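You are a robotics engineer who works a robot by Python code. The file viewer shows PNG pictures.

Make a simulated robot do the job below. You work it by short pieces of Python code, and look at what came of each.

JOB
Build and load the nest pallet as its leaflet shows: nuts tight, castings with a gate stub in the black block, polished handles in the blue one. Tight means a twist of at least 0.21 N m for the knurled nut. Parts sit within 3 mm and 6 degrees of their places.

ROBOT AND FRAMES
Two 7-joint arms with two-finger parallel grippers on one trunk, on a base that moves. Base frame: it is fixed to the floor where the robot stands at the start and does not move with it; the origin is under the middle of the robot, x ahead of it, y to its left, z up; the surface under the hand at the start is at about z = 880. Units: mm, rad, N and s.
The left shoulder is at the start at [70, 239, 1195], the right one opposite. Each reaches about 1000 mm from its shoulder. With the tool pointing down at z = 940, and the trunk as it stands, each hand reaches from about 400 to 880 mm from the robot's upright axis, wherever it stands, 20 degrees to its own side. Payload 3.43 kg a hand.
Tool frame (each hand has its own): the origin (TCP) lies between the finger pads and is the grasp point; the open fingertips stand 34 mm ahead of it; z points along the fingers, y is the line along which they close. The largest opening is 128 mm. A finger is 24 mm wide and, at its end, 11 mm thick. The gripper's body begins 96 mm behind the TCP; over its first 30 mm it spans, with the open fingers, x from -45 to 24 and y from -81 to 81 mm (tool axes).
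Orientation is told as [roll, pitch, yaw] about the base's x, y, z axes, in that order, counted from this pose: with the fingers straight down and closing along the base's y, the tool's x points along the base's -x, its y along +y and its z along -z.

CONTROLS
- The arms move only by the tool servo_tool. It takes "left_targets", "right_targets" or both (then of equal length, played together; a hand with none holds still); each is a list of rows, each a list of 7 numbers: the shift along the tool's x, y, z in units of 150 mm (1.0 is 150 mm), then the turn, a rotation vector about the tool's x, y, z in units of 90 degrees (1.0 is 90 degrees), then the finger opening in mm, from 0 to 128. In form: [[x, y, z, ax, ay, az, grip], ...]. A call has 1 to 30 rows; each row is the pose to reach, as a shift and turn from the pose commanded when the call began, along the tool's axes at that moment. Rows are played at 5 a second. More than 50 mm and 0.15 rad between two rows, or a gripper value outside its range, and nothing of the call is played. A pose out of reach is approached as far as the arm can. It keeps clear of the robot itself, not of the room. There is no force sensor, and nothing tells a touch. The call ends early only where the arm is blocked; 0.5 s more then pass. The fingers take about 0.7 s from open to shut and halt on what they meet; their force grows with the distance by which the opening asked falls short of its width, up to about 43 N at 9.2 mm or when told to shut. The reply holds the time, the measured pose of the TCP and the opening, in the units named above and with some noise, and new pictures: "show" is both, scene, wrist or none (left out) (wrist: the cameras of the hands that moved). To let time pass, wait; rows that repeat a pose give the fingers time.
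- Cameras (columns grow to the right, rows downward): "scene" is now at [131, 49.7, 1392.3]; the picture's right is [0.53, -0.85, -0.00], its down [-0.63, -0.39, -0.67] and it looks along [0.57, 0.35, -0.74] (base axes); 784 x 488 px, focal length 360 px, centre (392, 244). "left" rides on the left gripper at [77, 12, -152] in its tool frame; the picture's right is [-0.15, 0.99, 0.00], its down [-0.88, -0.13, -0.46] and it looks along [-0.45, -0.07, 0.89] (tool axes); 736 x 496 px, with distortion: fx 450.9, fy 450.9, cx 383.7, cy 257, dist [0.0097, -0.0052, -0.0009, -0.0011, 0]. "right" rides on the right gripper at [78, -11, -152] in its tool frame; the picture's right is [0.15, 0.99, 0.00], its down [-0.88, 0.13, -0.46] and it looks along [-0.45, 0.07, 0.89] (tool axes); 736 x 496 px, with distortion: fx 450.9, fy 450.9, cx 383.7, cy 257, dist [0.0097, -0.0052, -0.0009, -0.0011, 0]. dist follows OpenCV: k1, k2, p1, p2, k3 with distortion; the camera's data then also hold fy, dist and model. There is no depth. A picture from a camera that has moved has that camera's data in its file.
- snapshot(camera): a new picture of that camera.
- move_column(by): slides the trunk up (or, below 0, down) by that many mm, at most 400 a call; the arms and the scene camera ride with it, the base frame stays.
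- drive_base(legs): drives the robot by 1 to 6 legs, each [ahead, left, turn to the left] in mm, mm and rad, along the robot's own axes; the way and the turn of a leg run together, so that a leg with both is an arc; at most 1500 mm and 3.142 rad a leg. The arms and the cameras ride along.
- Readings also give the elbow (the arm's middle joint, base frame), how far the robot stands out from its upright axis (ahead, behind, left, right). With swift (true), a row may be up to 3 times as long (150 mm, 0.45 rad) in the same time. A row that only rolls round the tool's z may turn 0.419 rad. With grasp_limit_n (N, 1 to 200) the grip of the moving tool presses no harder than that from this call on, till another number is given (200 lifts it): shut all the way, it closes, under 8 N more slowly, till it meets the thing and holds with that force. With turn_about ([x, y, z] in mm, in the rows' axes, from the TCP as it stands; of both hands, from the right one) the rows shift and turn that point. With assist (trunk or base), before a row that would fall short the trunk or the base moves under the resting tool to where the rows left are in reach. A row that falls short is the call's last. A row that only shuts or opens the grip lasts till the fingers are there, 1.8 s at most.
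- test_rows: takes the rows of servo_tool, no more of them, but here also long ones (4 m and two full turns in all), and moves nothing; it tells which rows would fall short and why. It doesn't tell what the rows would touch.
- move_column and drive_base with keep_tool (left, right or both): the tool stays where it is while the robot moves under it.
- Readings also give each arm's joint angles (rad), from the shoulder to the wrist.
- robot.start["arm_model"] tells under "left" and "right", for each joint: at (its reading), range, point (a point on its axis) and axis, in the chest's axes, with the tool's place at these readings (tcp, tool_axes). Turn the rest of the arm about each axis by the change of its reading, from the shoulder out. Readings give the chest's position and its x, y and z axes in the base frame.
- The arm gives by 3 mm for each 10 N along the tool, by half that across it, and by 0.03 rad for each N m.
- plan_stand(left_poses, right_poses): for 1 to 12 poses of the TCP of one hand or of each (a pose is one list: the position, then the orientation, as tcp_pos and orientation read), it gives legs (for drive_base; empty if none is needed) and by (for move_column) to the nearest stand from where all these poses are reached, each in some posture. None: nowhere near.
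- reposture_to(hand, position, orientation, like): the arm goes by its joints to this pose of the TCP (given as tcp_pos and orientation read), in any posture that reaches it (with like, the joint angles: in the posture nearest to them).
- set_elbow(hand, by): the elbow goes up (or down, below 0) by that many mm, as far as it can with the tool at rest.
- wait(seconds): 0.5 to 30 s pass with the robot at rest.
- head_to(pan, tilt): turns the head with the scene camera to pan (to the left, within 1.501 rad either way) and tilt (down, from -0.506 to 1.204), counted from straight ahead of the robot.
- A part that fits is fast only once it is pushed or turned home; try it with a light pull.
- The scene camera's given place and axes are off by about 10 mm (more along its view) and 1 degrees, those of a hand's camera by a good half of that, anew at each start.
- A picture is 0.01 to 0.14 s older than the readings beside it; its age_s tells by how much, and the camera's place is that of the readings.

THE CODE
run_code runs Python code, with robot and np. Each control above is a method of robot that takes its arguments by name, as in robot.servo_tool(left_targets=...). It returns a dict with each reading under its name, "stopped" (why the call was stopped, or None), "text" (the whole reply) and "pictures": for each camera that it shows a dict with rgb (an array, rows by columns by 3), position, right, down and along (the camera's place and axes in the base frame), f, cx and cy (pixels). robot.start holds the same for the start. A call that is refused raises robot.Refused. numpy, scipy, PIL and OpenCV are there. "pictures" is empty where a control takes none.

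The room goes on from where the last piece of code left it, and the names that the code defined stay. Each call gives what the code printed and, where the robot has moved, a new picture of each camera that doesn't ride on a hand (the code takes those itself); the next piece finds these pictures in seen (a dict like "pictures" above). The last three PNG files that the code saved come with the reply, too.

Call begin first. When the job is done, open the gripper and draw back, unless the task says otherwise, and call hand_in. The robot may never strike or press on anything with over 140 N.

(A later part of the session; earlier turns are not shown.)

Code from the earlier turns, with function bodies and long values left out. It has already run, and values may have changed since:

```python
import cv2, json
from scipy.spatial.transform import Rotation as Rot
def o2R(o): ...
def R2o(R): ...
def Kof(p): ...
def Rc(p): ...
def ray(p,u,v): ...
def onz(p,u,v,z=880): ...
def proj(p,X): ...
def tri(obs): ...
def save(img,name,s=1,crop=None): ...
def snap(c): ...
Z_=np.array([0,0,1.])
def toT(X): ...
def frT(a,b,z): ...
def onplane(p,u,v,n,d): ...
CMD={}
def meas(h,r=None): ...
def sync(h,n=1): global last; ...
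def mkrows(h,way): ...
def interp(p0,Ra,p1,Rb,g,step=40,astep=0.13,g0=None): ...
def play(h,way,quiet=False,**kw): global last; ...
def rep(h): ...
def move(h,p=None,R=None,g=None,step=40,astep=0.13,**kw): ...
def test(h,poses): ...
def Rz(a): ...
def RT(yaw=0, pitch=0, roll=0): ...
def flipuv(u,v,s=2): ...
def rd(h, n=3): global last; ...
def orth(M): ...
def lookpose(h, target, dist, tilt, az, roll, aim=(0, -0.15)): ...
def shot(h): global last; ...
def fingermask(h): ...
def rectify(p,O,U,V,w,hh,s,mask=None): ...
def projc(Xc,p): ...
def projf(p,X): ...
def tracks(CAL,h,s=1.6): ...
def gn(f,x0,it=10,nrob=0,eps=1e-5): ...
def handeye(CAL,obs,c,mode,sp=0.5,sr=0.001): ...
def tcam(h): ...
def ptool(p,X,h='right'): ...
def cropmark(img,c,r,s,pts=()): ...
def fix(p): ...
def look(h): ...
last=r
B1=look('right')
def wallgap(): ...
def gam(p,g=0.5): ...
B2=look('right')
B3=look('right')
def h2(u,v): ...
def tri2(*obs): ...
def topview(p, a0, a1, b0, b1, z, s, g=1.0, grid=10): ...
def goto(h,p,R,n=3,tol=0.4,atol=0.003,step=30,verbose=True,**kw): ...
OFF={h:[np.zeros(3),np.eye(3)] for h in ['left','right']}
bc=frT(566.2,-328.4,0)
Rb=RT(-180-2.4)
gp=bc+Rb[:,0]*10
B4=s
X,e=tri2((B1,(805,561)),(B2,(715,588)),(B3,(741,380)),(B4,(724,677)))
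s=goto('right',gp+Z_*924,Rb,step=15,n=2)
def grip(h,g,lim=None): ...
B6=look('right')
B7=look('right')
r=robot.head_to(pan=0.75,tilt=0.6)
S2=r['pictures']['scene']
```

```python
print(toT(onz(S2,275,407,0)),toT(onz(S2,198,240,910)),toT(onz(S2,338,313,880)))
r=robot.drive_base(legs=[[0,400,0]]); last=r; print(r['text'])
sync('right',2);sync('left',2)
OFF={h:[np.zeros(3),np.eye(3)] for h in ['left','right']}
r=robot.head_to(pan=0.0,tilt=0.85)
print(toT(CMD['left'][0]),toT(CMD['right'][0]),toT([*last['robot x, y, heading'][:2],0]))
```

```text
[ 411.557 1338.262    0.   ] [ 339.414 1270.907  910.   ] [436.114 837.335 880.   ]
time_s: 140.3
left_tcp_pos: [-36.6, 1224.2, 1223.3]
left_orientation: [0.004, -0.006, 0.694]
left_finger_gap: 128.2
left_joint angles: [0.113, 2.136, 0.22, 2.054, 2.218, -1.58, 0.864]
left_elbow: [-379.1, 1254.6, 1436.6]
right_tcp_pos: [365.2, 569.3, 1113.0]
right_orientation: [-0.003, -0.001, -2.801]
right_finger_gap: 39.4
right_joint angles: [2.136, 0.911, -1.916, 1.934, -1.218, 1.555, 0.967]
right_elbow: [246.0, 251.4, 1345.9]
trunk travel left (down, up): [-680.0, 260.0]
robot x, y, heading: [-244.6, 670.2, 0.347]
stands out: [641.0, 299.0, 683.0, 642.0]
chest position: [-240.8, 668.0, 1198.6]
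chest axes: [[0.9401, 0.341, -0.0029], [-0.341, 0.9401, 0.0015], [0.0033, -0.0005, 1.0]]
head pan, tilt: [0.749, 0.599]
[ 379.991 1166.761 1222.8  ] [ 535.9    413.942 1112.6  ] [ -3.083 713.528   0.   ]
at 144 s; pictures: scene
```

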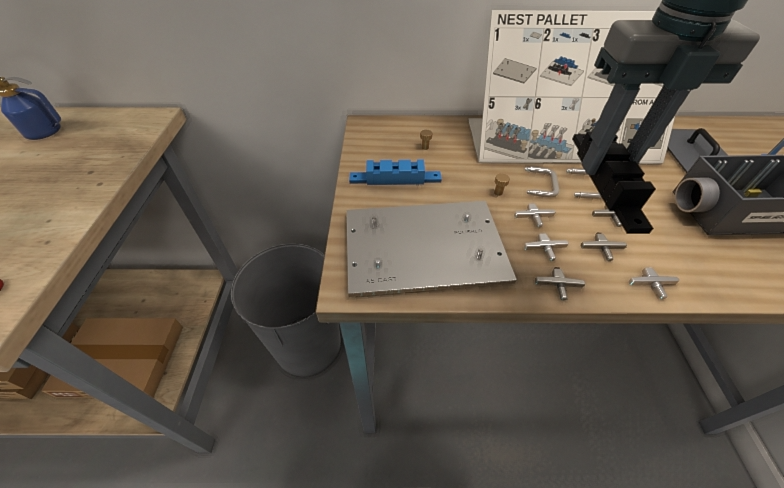

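```python
PV=[]
for (a,b,z,yaw) in [(560,600,1100,-135),(590,680,1100,-90),(590,680,1100,-180),(600,660,1100,0)]:
    if yaw==0: move('right',R=RT(-90),quiet=True)
    move('right',frT(a,b,z),RT(yaw)); PV.append(look('right'))
for i in (1,2,3): save(PV[i],'r%d'%i,2)
```

```text
right pos [ 326.2  753.2 1098.5] T [ 562.053  598.175 1098.5  ] err [ 2.55  -1.022 -1.5  ] aerr [ 0.002 -0.002 -0.005] gap 39.4 q [1.995, 0.522, -1.784, 1.826, -1.22, 1.485, 0.473]
right pos [ 326.   838.9 1098.9] T [ 590.894  678.876 1098.9  ] err [ 1.222 -0.754 -1.1  ] aerr [-0.001  0.003 -0.009] gap 39.4 q [1.906, 0.335, -1.684, 1.632, -1.257, 1.55, -0.284]
right pos [ 327.4  838.6 1101.3] T [ 592.11  678.12 1101.3 ] err [ 2.622 -1.054  1.3  ] aerr [-0.003 -0.    -0.002] gap 39.4 q [2.03, 0.309, -1.864, 1.628, -1.141, 1.415, 1.223]
right pos [ 341.7  823.6 1099.9] T [ 600.484  659.163 1099.9  ] err [ 0.739 -0.624 -0.1  ] aerr [-0.001  0.004 -0.01 ] gap 39.4 q [1.806, 0.374, -1.552, 1.621, -1.346, 1.662, -1.871]
at 160 s; pictures: scene, r1.png, r2.png, r3.png
```

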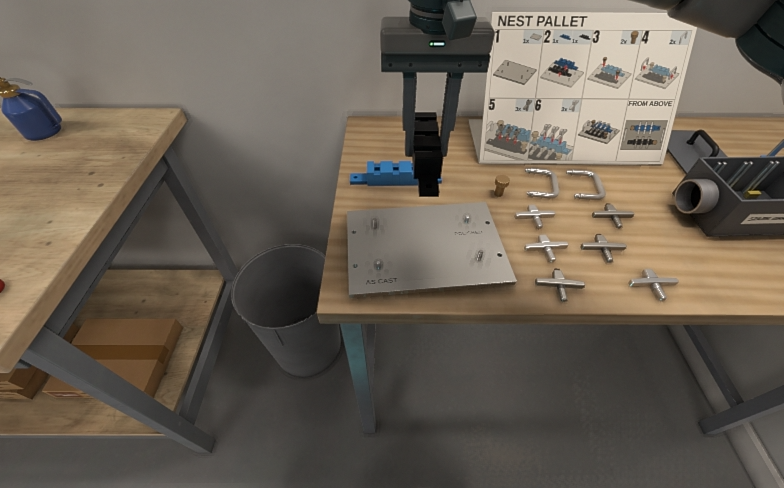

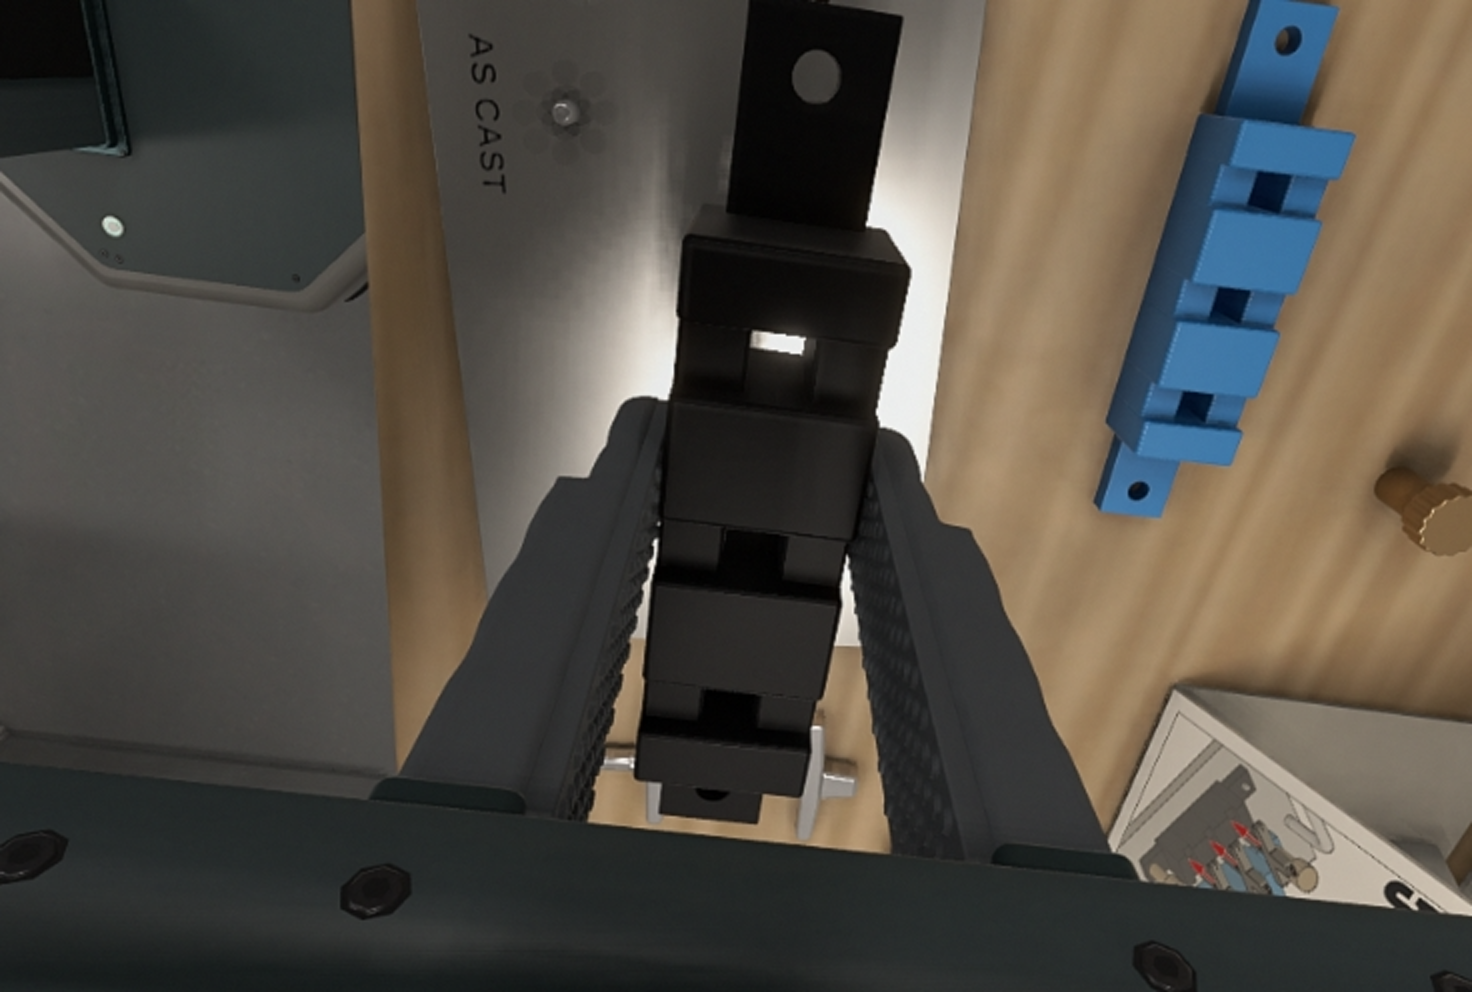

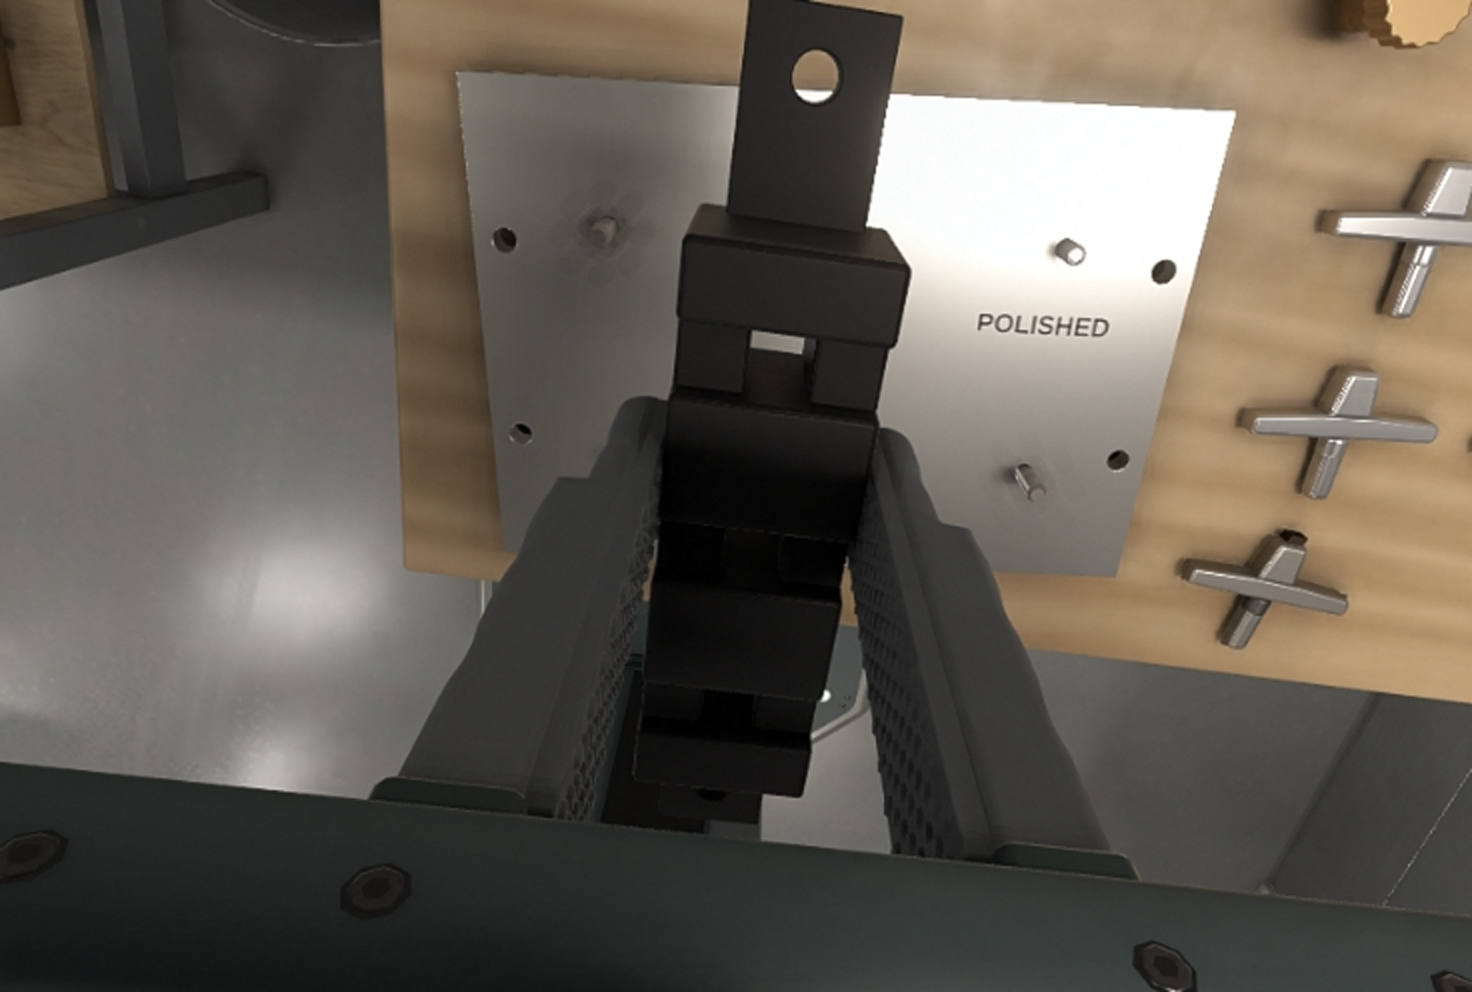

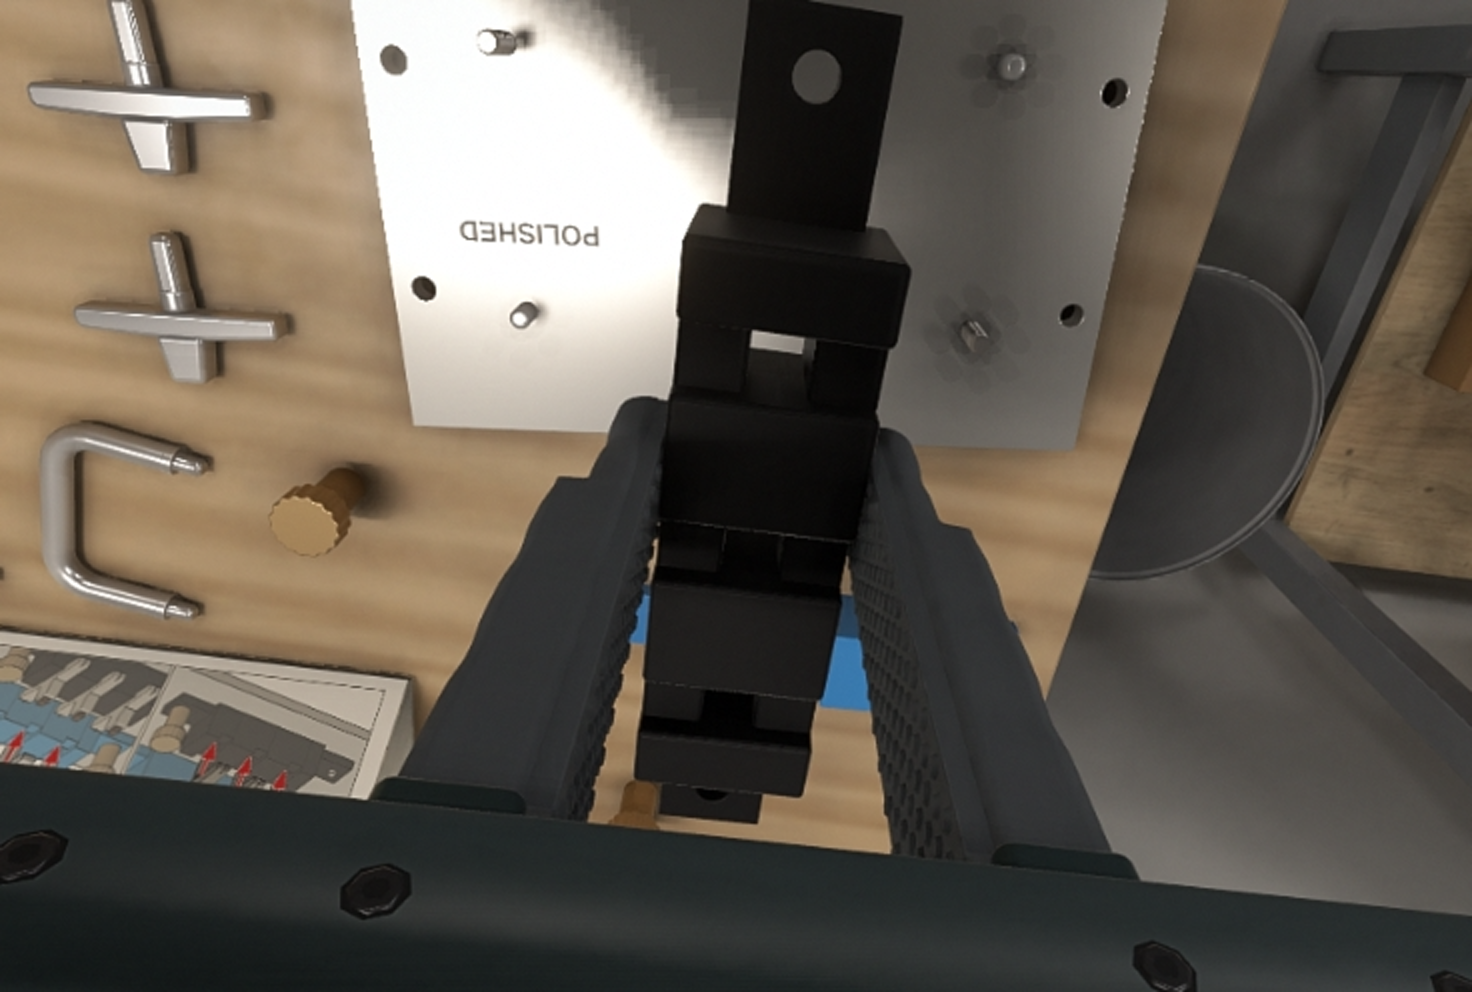

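```python
P1,P2,P3=PV[1:]
pts={'cBL':[(P2,(457,71)),(P3,(1076,448))],'cBR':[(P2,(1236,112)),(P3,(414,426))],
'hBL':[(P2,(504,240)),(P3,(1071,315))],'hFL':[(P2,(520,433)),(P3,(1114,93))],'hBR':[(P2,(1164,272)),(P3,(424,288))],'hFR':[(P2,(1118,460)),(P3,(394,59))],
'pinBR':[(P2,(1075,255)),(P3,(519,319))],'studFR':[(P2,(1037,492)),(P3,(487,41))],'pinFL':[(P1,(563,113)),(P3,(1013,65))],'studBL':[(P2,(597,238)),(P3,(979,343))]}
PT={}
for k,o in pts.items():
    X,e=tri2(*o); PT[k]=X; print(k,toT(X),e)
move('right',frT(585,672,1010),RT(3.5)); P4=look('right'); save(P4,'r1',2)
```

```text
cBL [651.273 798.134 890.74 ] 1.0
cBR [676.495 518.889 895.364] 0.5
hBL [595.17  779.906 893.212] 0.1
hFL [515.65  772.946 892.933] 0.2
hBR [618.189 524.774 893.576] 0.4
hFR [538.471 517.494 893.015] 0.4
pinBR [621.718 565.276 906.586] 0.0
studFR [528.037 556.181 914.584] 0.3
pinFL [511.813 732.361 903.207] 0.1
studBL [605.376 740.568 915.628] 0.6
right pos [ 325.   830.7 1008.6] T [ 587.176  671.5   1008.6  ] err [ 2.217  0.266 -1.4  ] aerr [ 0.004  0.004 -0.004] gap 39.4 q [1.681, 0.372, -1.604, 1.716, -1.47, 1.557, -1.855]
at 162 s; pictures: scene, r1.png
```

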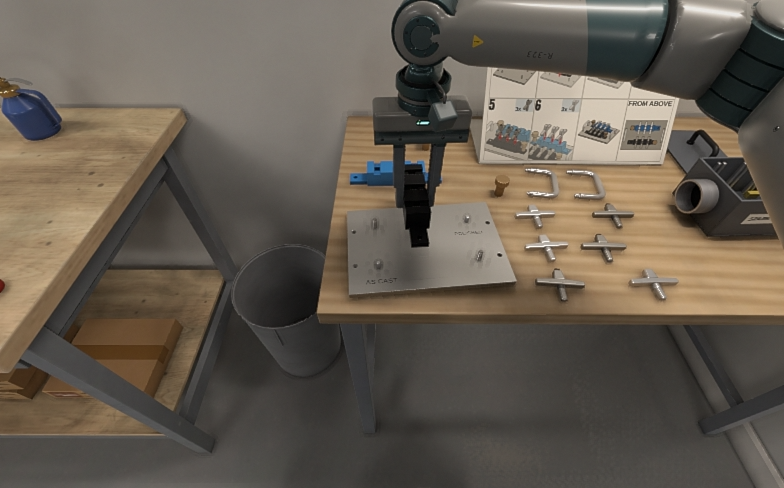

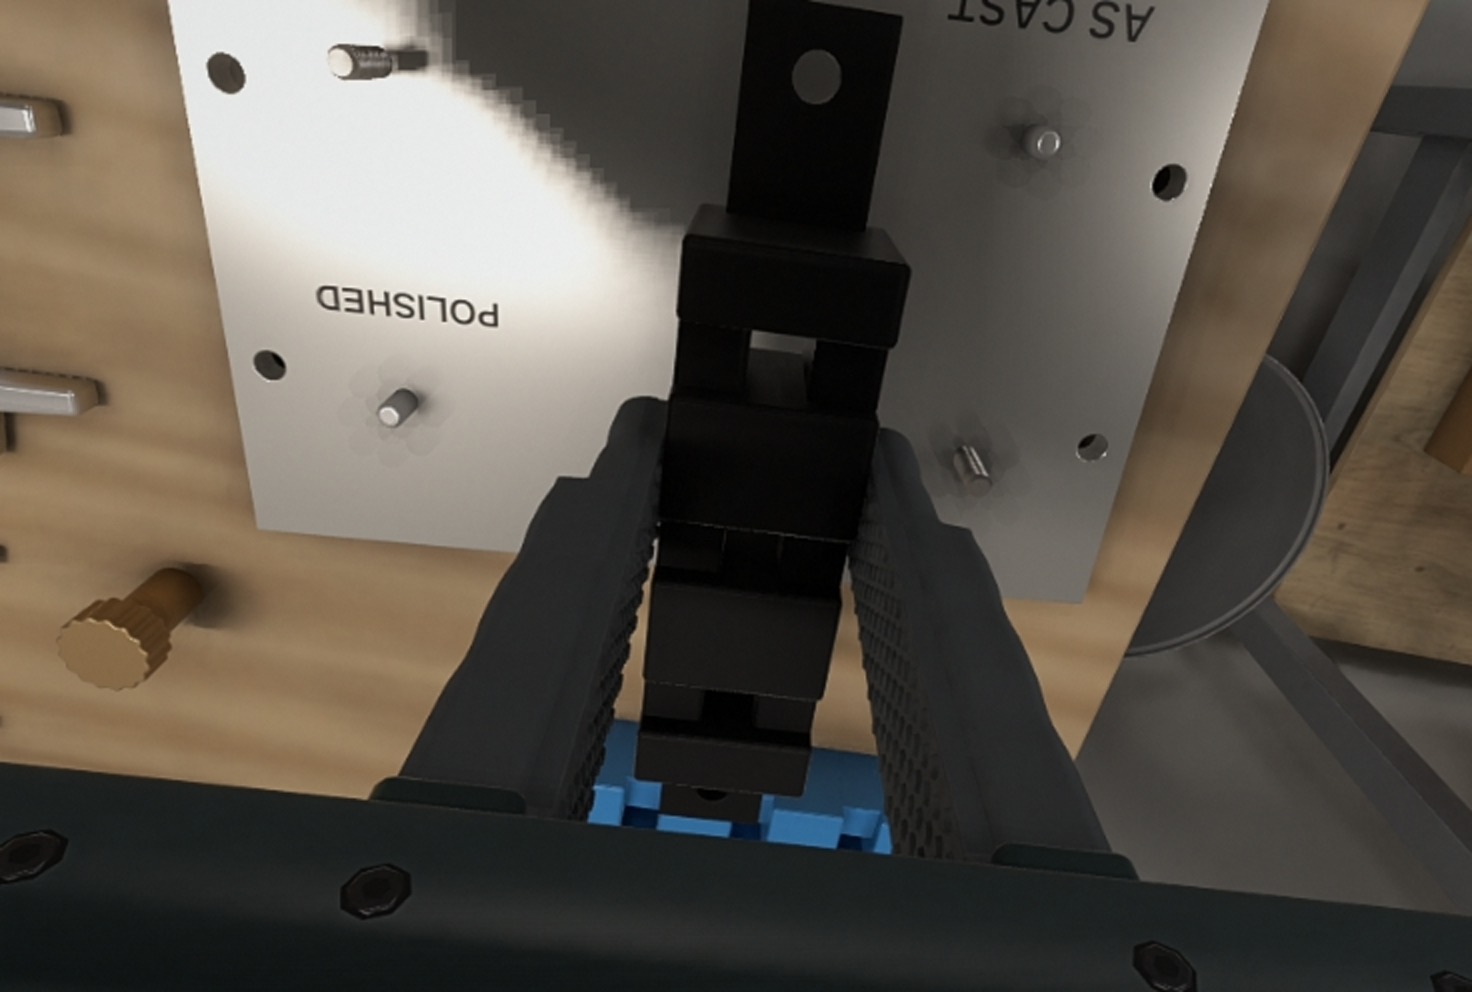

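```python
def rayt(p,u,v,h='right'):
    K,D=Kof(p); x=cv2.undistortPoints(np.array([[[u,v]]],float),K,D)[0,0]; c,R=tcam(h)
    return c,R@np.array([x[0],x[1],1.])
def ontz(p,u,v,z,h='right'):
    c,d=rayt(p,u,v,h); return c+d*(z-c[2])/d[2]
for k,uv in dict(hole=(816,77),l1=(660,813),l2=(757,823),n1=(902,16),n2=(728,213),n3=(866,229)).items(): print(k,ontz(B6,*h2(*uv),36.5))
PYAW=5.17; PC=np.array([566.87,648.78]); PZ=892.8
def PL(u,v,z):
    c,s_=np.cos(np.deg2rad(PYAW)),np.sin(np.deg2rad(PYAW))
    return frT(PC[0]+c*u-s_*v,PC[1]+s_*u+c*v,z)
for k,uv,z in [('studFR',(343,62),915),('pinFL',(1047,143),906),('pinBR',(391,414),906),('studBL',(981,481),915),('hFR',(226,73),893),('hBR',(269,365),893),('hFL',(1169,182),893),('hBL',(1092,447),893)]:
    print(k,toT(onz(P4,*h2(*uv),z)))
print([toT(PL(u,v,0))[:2] for u,v in [(-47,-88),(-47,88),(47,-88),(47,88),(-40,-128),(40,-128),(-40,128),(40,128)]])
move('right',frT(540,640,1040),RT(-90),quiet=True);move('right',R=RT(-180),quiet=True);move('right',R=RT(-270+PYAW))
```

```text
hole [77.623 -0.4   36.5  ]
l1 [-110.453  -13.513   36.5  ]
l2 [-110.335   13.746   36.5  ]
n1 [89.551 13.424 36.5  ]
n2 [ 51.304 -13.781  36.5  ]
n3 [52.124 13.908 36.5  ]
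studFR [529.494 557.175 915.   ]
pinFL [513.633 732.16  906.   ]
pinBR [622.617 565.963 906.   ]
studBL [605.899 741.1   915.   ]
hFR [540.091 517.996 893.   ]
hBR [619.669 524.987 893.   ]
hFL [516.891 772.63  893.   ]
hBL [596.407 779.748 893.   ]
[array([527.991, 556.903]), array([512.131, 732.187]), array([621.609, 565.373]), array([605.749, 740.657]), array([538.567, 517.696]), array([618.241, 524.905]), array([515.499, 772.655]), array([595.173, 779.864])]
right pos [ 293.4  784.2 1039.4] T [ 541.693  638.453 1039.4  ] err [ 2.117 -0.882 -0.6  ] aerr [ 0.     0.002 -0.002] gap 39.4 q [2.016, 0.421, -1.946, 1.894, -1.232, 1.281, 2.833]
at 171 s; pictures: scene
```

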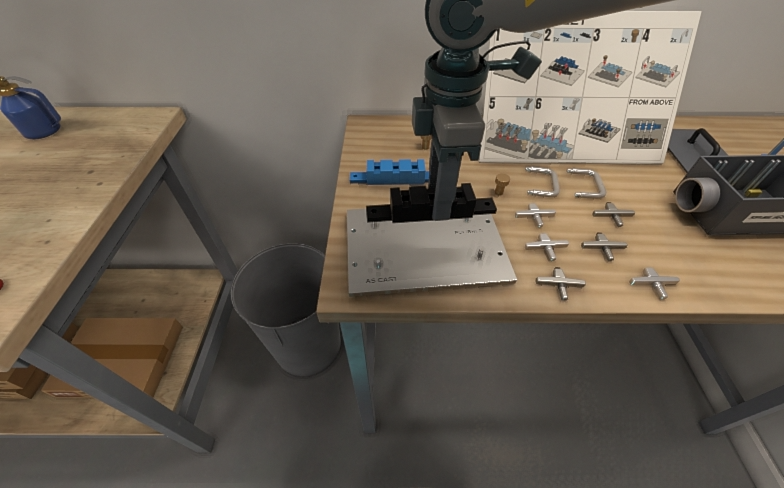

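```python
Rp=RT(-270+PYAW)
def overlay(p,pts,name,s=2,g=1.0,crop=None):
    im=gam(p,g) if g!=1 else p['rgb']
    x0,y0,x1,y1=crop or (0,0,im.shape[1],im.shape[0])
    im=cv2.resize(im[y0:y1,x0:x1],None,fx=s,fy=s,interpolation=cv2.INTER_CUBIC)
    for P,col in pts:
        uv=(projf(p,np.array(P))-[x0,y0]+0.5)*s-0.5
        if len(uv)==1: cv2.circle(im,tuple(int(x*16) for x in uv[0]),32,col,-1,cv2.LINE_AA,4)
        else: cv2.polylines(im,[np.int32(uv*16)],False,col,1,cv2.LINE_AA,4)
    if name: save(im,name)
    return im
def circ(c,r,n=Z_):
    u=np.cross(n,[0.3,0.5,0.8]);u/=np.linalg.norm(u);v=np.cross(n,u);t=np.linspace(0,2*np.pi,33)[:,None]
    return c+r*(np.cos(t)*u+np.sin(t)*v)
RED=(255,0,0);GRN=(0,255,0);YEL=(255,255,0)
tp=PL(-47,-88,0)-Rp@np.array([77.6,-0.3,0])
s=goto('right',tp+Z_*965,Rp,step=20)
print(s['q'])
overlay(s,[(circ(PL(-47,-88,915),4),RED)],'r1',8,0.7,(350,0,470,90))
save(gam(s,0.7),'r',2)
```

```text
right at [520.376 633.538 965.53 ] err [-0.324 -0.622  0.53 ] aerr [ 1.658 -6.094  6.1  ] it 3 off [-2.159  0.503 -0.136] gap 39.4
[1.925, 0.424, -2.014, 1.993, -1.389, 1.18, 2.941]
at 176 s; pictures: scene, r1.png, r.png
```

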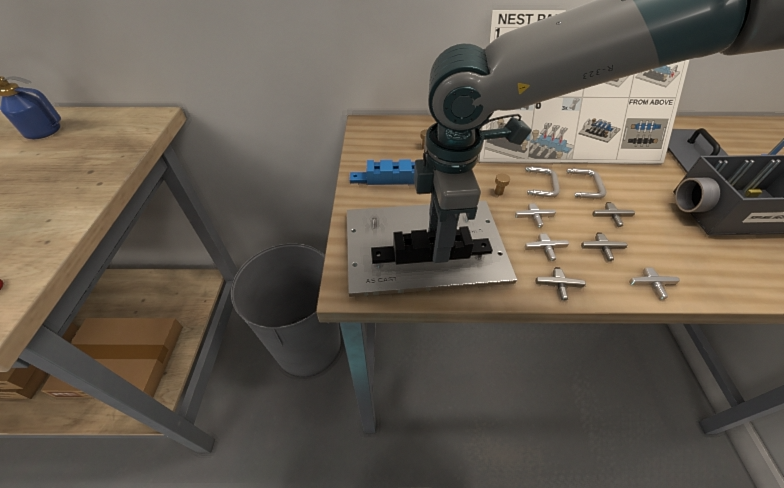

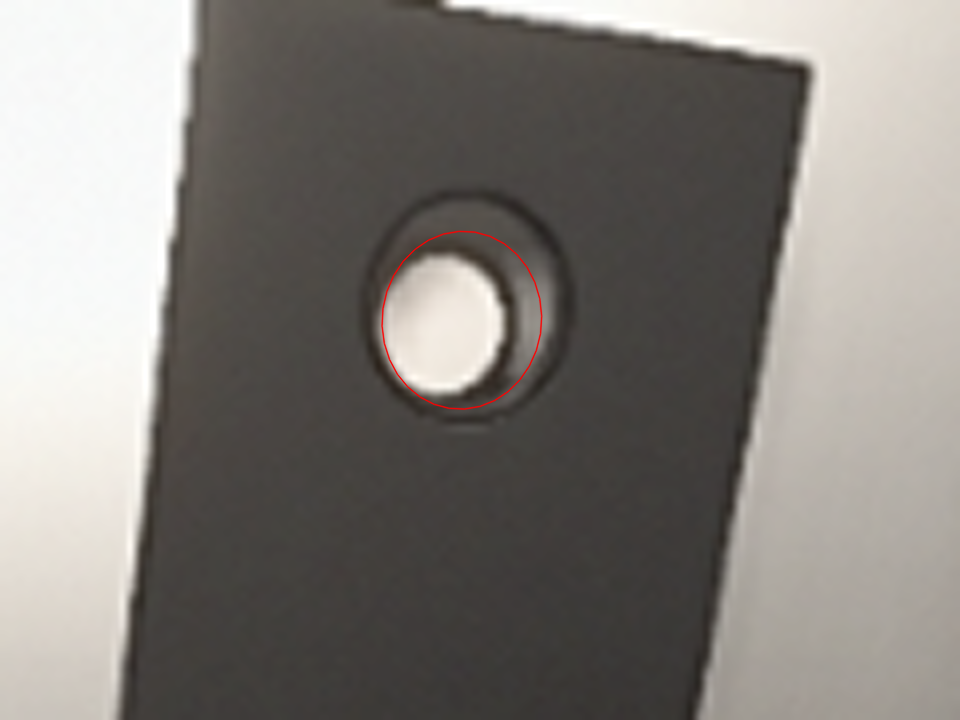

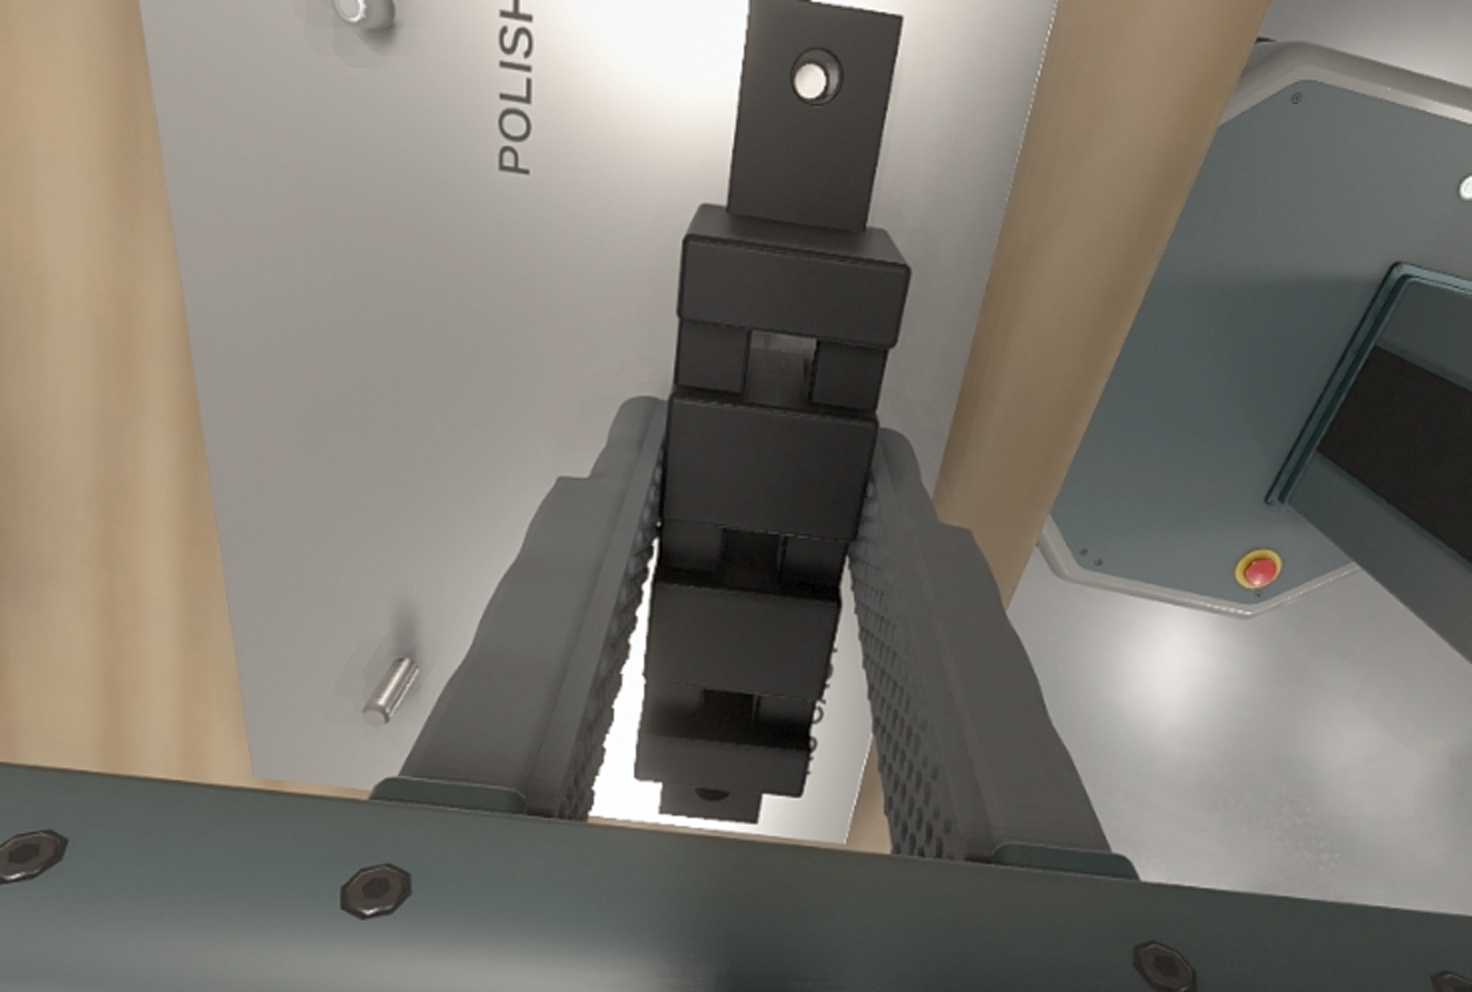

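```python
def fitplate(p,feat):
    # feat: list of ((u,v,z),(px,py))
    M=np.array([f[0][:2] for f in feat],float); W=np.array([toT(onz(p,*f[1],f[0][2]))[:2] for f in feat])
    mc,wc=M.mean(0),W.mean(0); a=M-mc;b=W-wc
    ang=np.arctan2((a[:,0]*b[:,1]-a[:,1]*b[:,0]).sum(),(a*b).sum()); R2=np.array([[np.cos(ang),-np.sin(ang)],[np.sin(ang),np.cos(ang)]])
    c=wc-R2@mc; print('plate',c,np.rad2deg(ang),'res',(W-(M@R2.T+c)).round(2).tolist()); return c,np.rad2deg(ang)
c,ya=fitplate(s,[((-47,-88,915),(350+443/8-0.5,324/8-0.5)),((47,88,915),h2(376,716)),((47,-88,906),h2(349,5)),((100,140,893),h2(252,777)),((-100,140,893),h2(847,843))])
def holes(s): return toT(s['tp']+s['tR']@[77.6,-0.3,44.5]),toT(s['tp']+s['tR']@[-98.4,0.1,44.5])
print(holes(s))
```

```text
plate [567.993 649.397] 5.341423017853508 res [[-0.51, -0.16], [0.33, 0.78], [0.13, -0.08], [-1.7, -0.25], [1.76, -0.29]]
(array([528.418, 556.305, 921.117]), array([511.092, 731.451, 920.923]))
at 176 s; pictures: none, as the robot has not moved
```

```python
def nudge(h,dT=(0,0,0),rv=(0,0,0),about=(0,0,0),step=10,g=None):
    # shift in table axes, turn (base rotvec) about a tool point
    p,R,_=CMD[h]; dR=Rot.from_rotvec(rv).as_matrix(); a=np.array(about,float)
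    pn=p+frT(*dT)+R@a-dR@R@a
    r=move(h,pn,dR@R,g=g,step=step,quiet=True); return look(h)
s=nudge('right',(0.45,0.95,-3),(-0.001,0.003,-0.005),about=(77.6,0,44))
print(holes(s),Rot.from_matrix(s['tR']@Rp.T).as_rotvec())
overlay(s,[(circ(frT(528.87,557.24,915),3),RED)],'r1',8,0.7,(350,0,470,90))
```

```text
(array([529.608, 557.719, 918.748]), array([513.908, 733.017, 918.115])) [-0.001 -0.006 -0.003]
at 177 s; pictures: scene, r1.png
```

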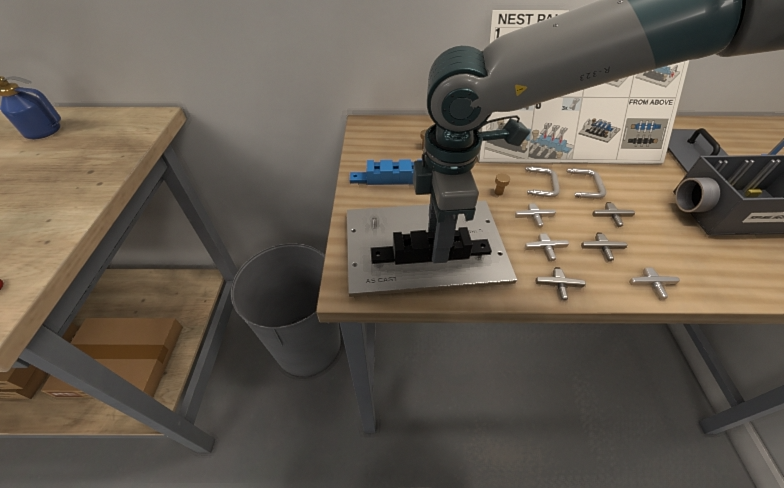

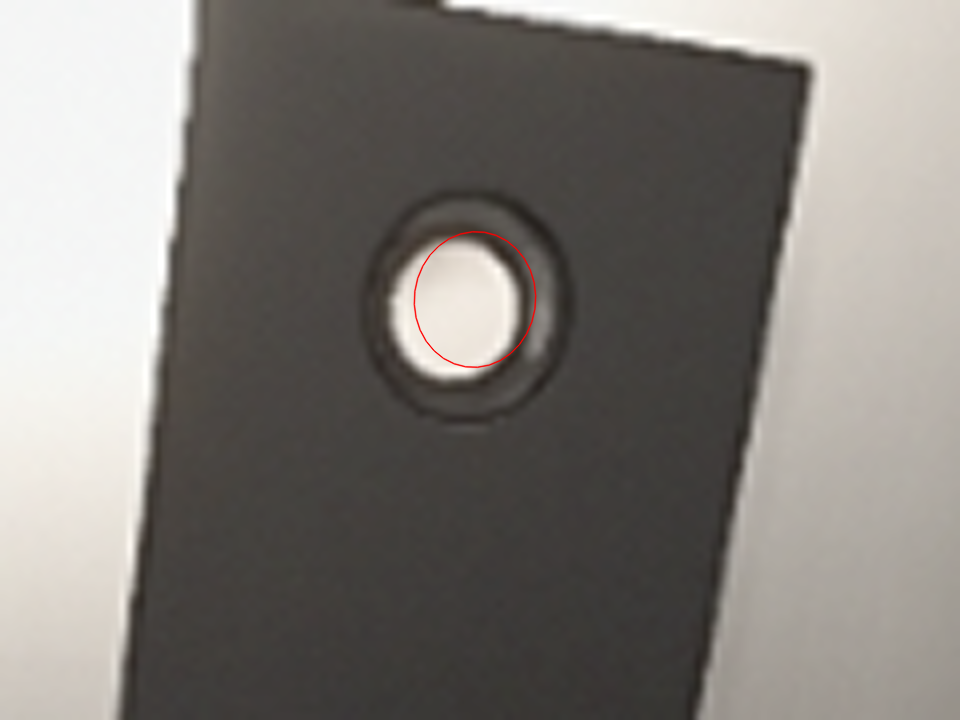

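```python
ims=[]
for dz in [5,5,5,4,3,2]:
    s=nudge('right',(0,0,-dz),step=3)
    print(toT(s['tp']),toT(s['tp']-CMD['right'][0]),Rot.from_matrix(s['tR']@Rp.T).as_rotvec())
    ims.append(cv2.resize(gam(s,0.7)[0:430,290:480],None,fx=1.4,fy=1.4))
    if (s['tp']-CMD['right'][0])[2]>2.0: break
save(np.hstack(ims),'r1')
```

```text
[521.654 634.769 957.098] [ 2.164 -0.958 -0.325] [-0.001 -0.006 -0.003]
[520.936 635.335 952.261] [ 1.446 -0.391 -0.161] [-0.    -0.005 -0.003]
[521.003 634.235 948.97 ] [ 1.514 -1.492  1.548] [ 0.001 -0.008 -0.002]
[521.417 635.449 944.617] [ 1.928 -0.278  1.194] [ 0.002 -0.005 -0.003]
[521.375 635.963 939.972] [ 1.886  0.236 -0.451] [ 0.001 -0.006 -0.003]
[522.165 635.54  938.299] [ 2.676 -0.187 -0.124] [ 0.004 -0.005 -0.003]
at 185 s; pictures: scene, r1.png
```

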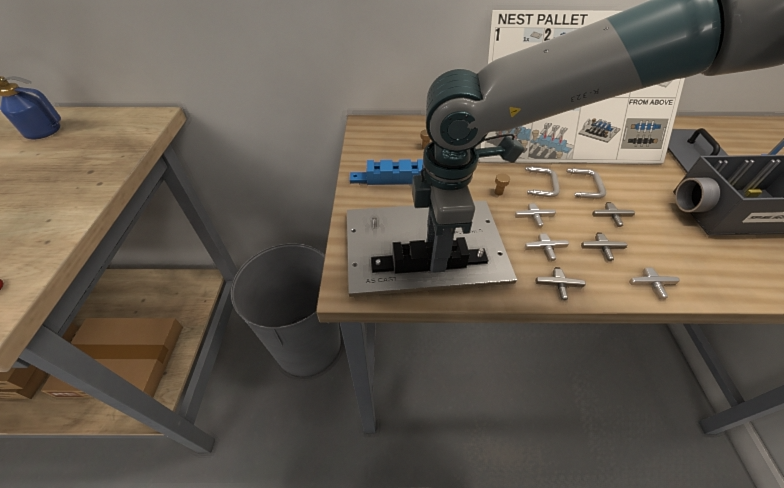

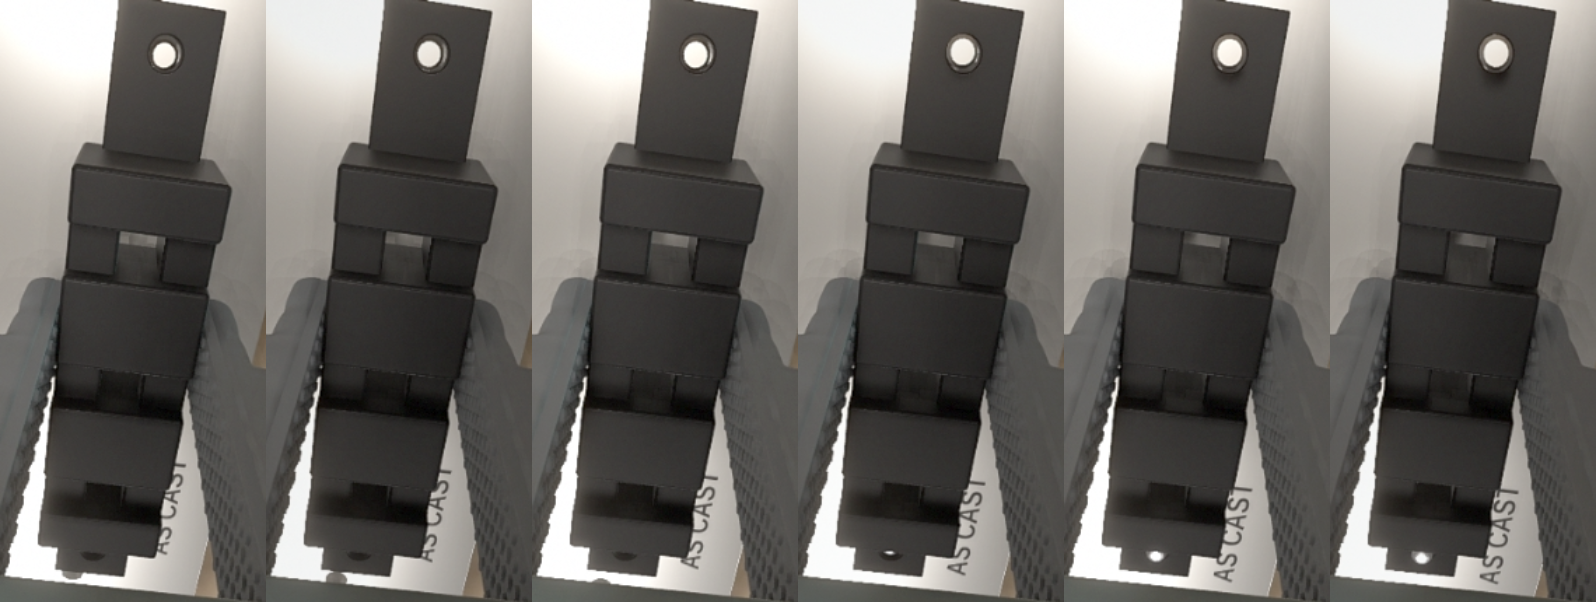

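```python
for dz in [2,2]:
    s=nudge('right',(0,0,-dz),step=3)
    print(toT(s['tp']),toT(s['tp']-CMD['right'][0]),Rot.from_matrix(s['tR']@Rp.T).as_rotvec())
grip('right',65)
s=nudge('right',(0,0,90),step=20); save(gam(s,0.7),'r1',2); K1=s
move('right',frT(600,680,1080),RT(-180),quiet=True)
move('right',frT(755,720,1050),RT(-90),g=90); U1=look('right'); save(U1,'r2',2)
```

```text
[520.937 634.461 937.767] [ 1.448 -1.266  1.345] [ 0.005 -0.002 -0.004]
[521.03  634.746 937.496] [ 1.54  -0.98   3.074] [ 0.    -0.001 -0.004]
gap 65.4
right pos [ 469.7  931.4 1050.2] T [ 757.432  717.231 1050.2  ] err [ 3.226 -1.781  0.2  ] aerr [ 0.001 -0.002 -0.004] gap 89.4 q [1.735, 0.007, -1.66, 0.784, -1.396, 1.62, -0.789]
at 197 s; pictures: scene, r1.png, r2.png
```

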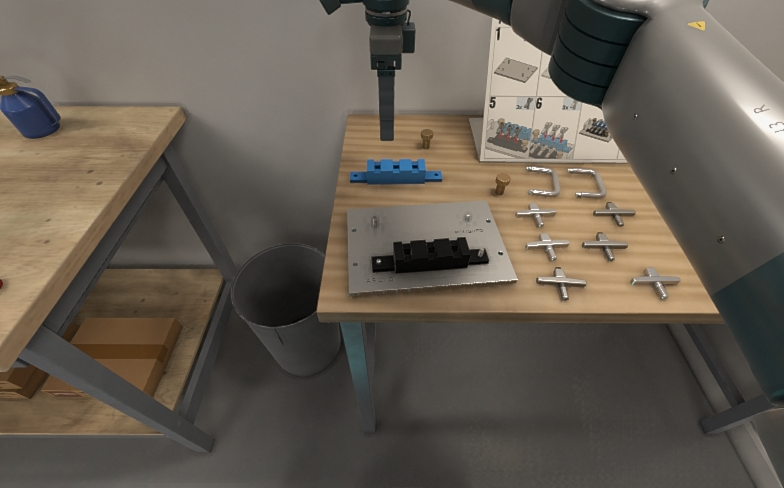

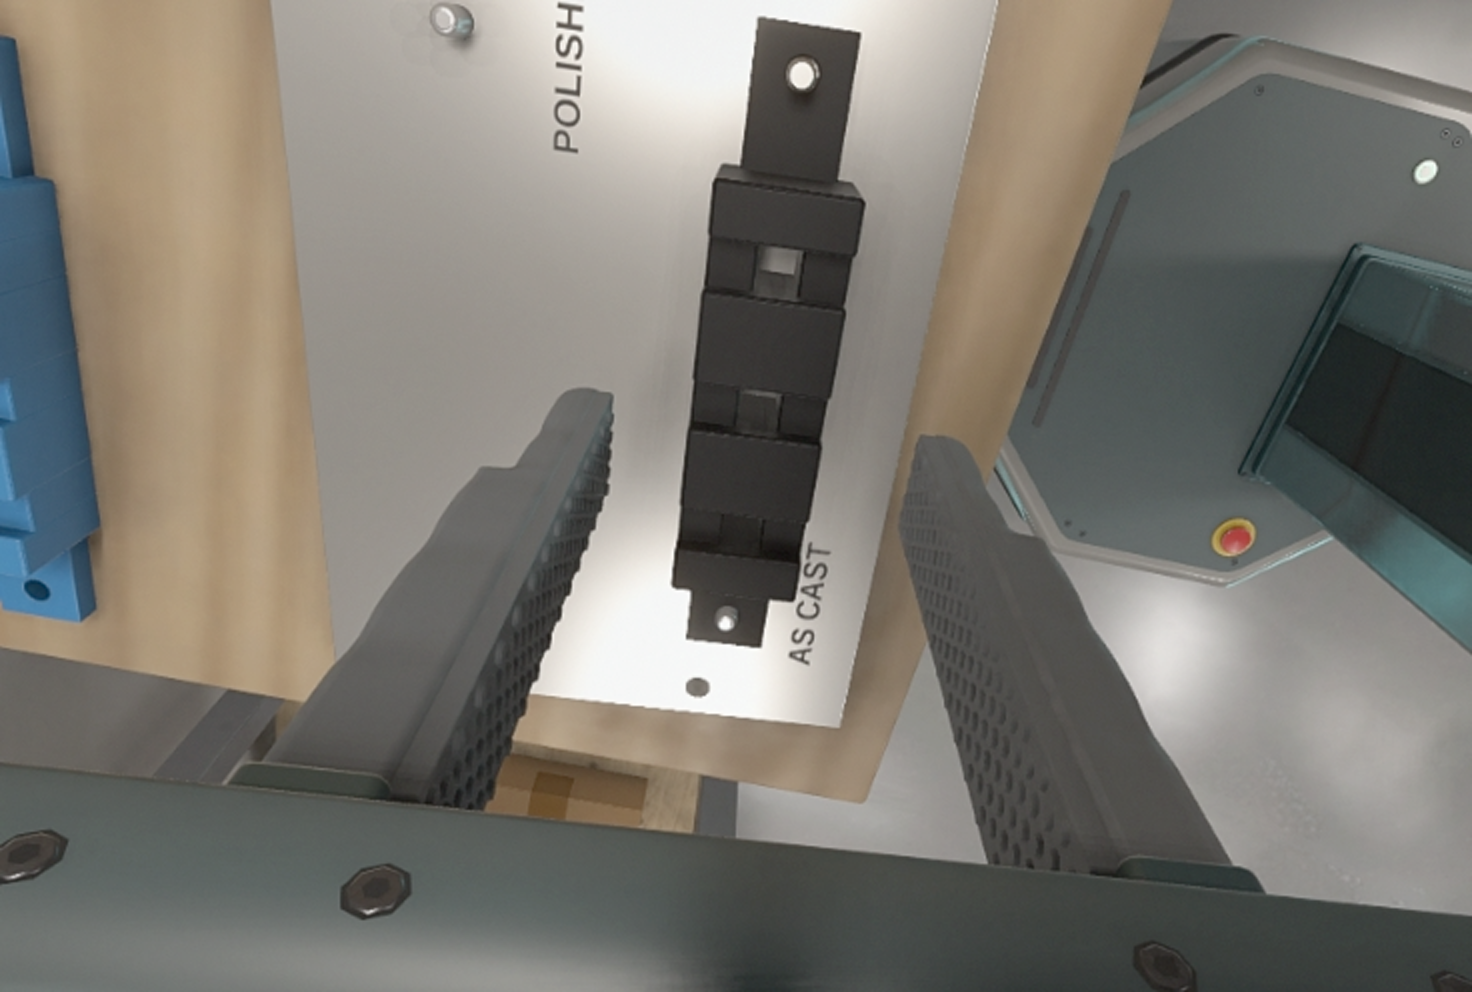

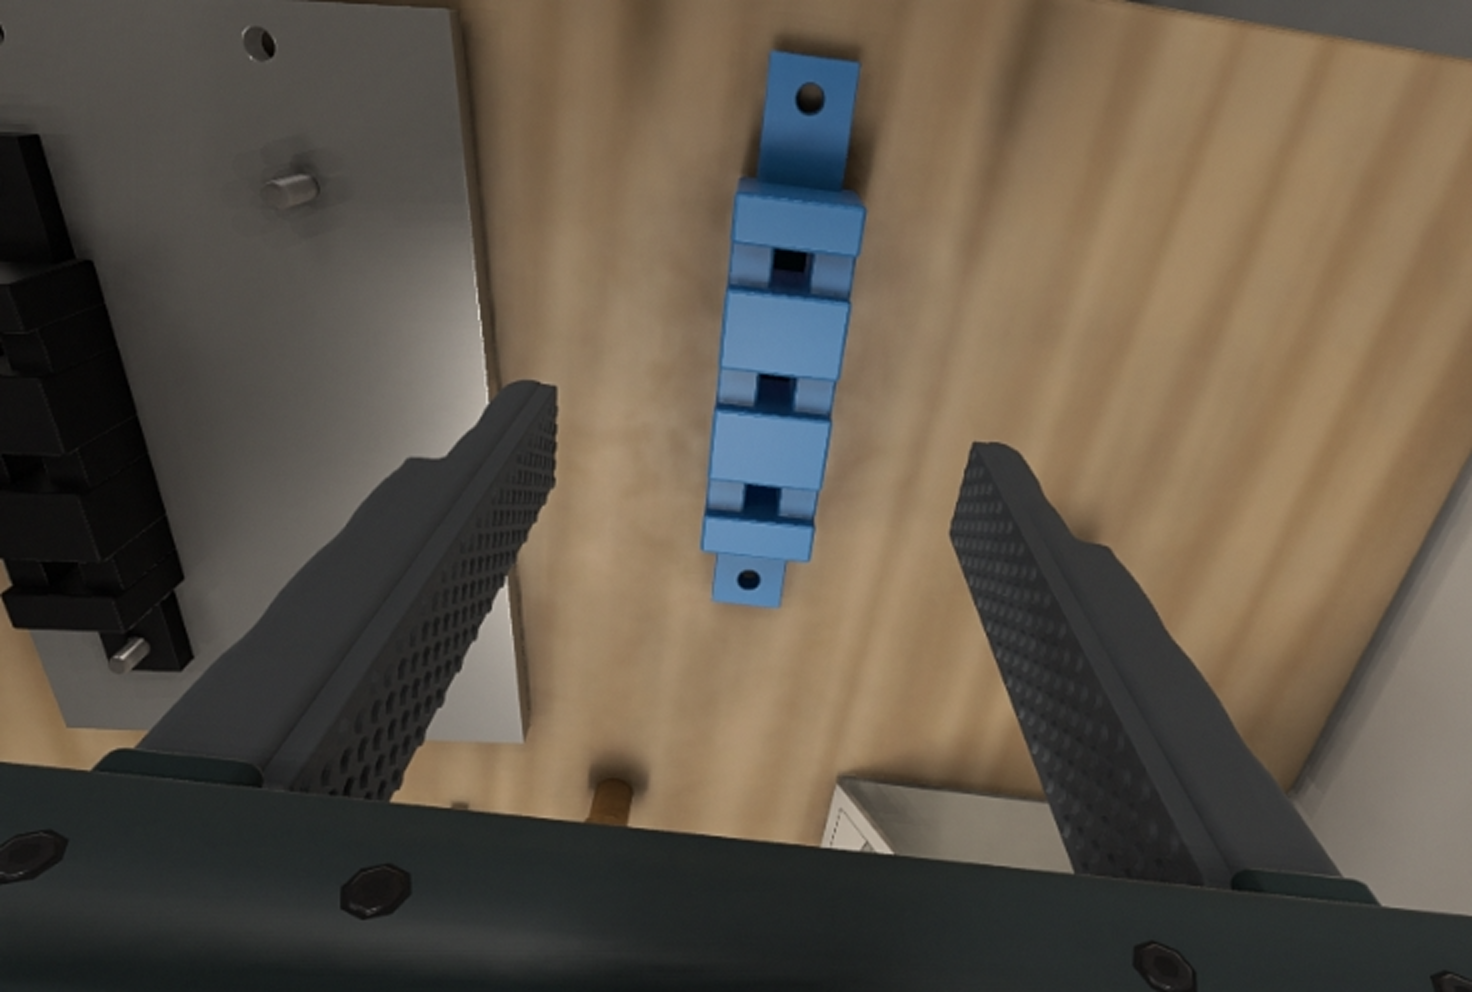

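```python
hA=toT(onz(U1,*h2(810,98),888.7));hB=toT(onz(U1,*h2(748,580),888.7));print(hA,hB,np.linalg.norm(hA-hB))
X,e=tri2((U1,(748,580)),(P1,(1138,490)));print(toT(X),e)
X,e=tri2((U1,(810,98)),(P1,(1288,41)));print(toT(X),e)
d=hA-hB; ya=np.rad2deg(np.arctan2(d[1],d[0]))-180; print(ya)
Rb=RT(ya); gp=frT(*(hA+hB)[:2]/2,0)+Rb[:,0]*10
test('right',[(gp+Z_*924,Rb)])
def goto(h,p,R,n=2,tol=0.8,atol=0.005,step=30,verbose=True,**kw):
    p=np.array(p,float)
    r=move(h,p+OFF[h][0],OFF[h][1]@R,step=step,quiet=True,**kw)
    if r['stopped']: raise RuntimeError('stopped')
    for i in range(n+1):
        s=look(h); e=p-s['tp']; ea=Rot.from_matrix(R@s['tR'].T)
        if (np.linalg.norm(e)<tol and ea.magnitude()<atol) or i==n: break
        if np.linalg.norm(e)>8: print('large error',e); break
        move(h,CMD[h][0]+e*0.75,Rot.from_rotvec(ea.as_rotvec()*0.5).as_matrix()@CMD[h][1],quiet=True)
    OFF[h]=[0.5*OFF[h][0]+0.5*(CMD[h][0]-s['tp']),CMD[h][1]@R.T]
    if verbose: print(h,'at',toT(s['tp']),'err',toT(-e),'aerr',-ea.as_rotvec()*1000,'it',i,'off',OFF[h][0],'gap',s['gap'])
    return s
OFF['right'][1]=np.eye(3)
move('right',g=70,quiet=True)
U2=goto('right',gp+Z_*975,Rb); save(U2,'r',2); print(U2['q'])
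```

```text
[762.158 787.426 888.7  ] [764.618 610.342 888.7  ] 177.100893048102
[764.213 611.719 889.118] 1.3
[762.147 787.707 887.026] 0.6
-89.20412626607916
every row is in reach
right at [763.624 710.03  975.783] err [0.375 1.147 0.783] aerr [ 0.465  0.469 -4.12 ] it 2 off [-2.838  0.318 -0.181] gap 70.4
[1.637, 0.023, -1.689, 0.796, -1.442, 1.529, -0.812]
at 201 s; pictures: scene, r.png
```

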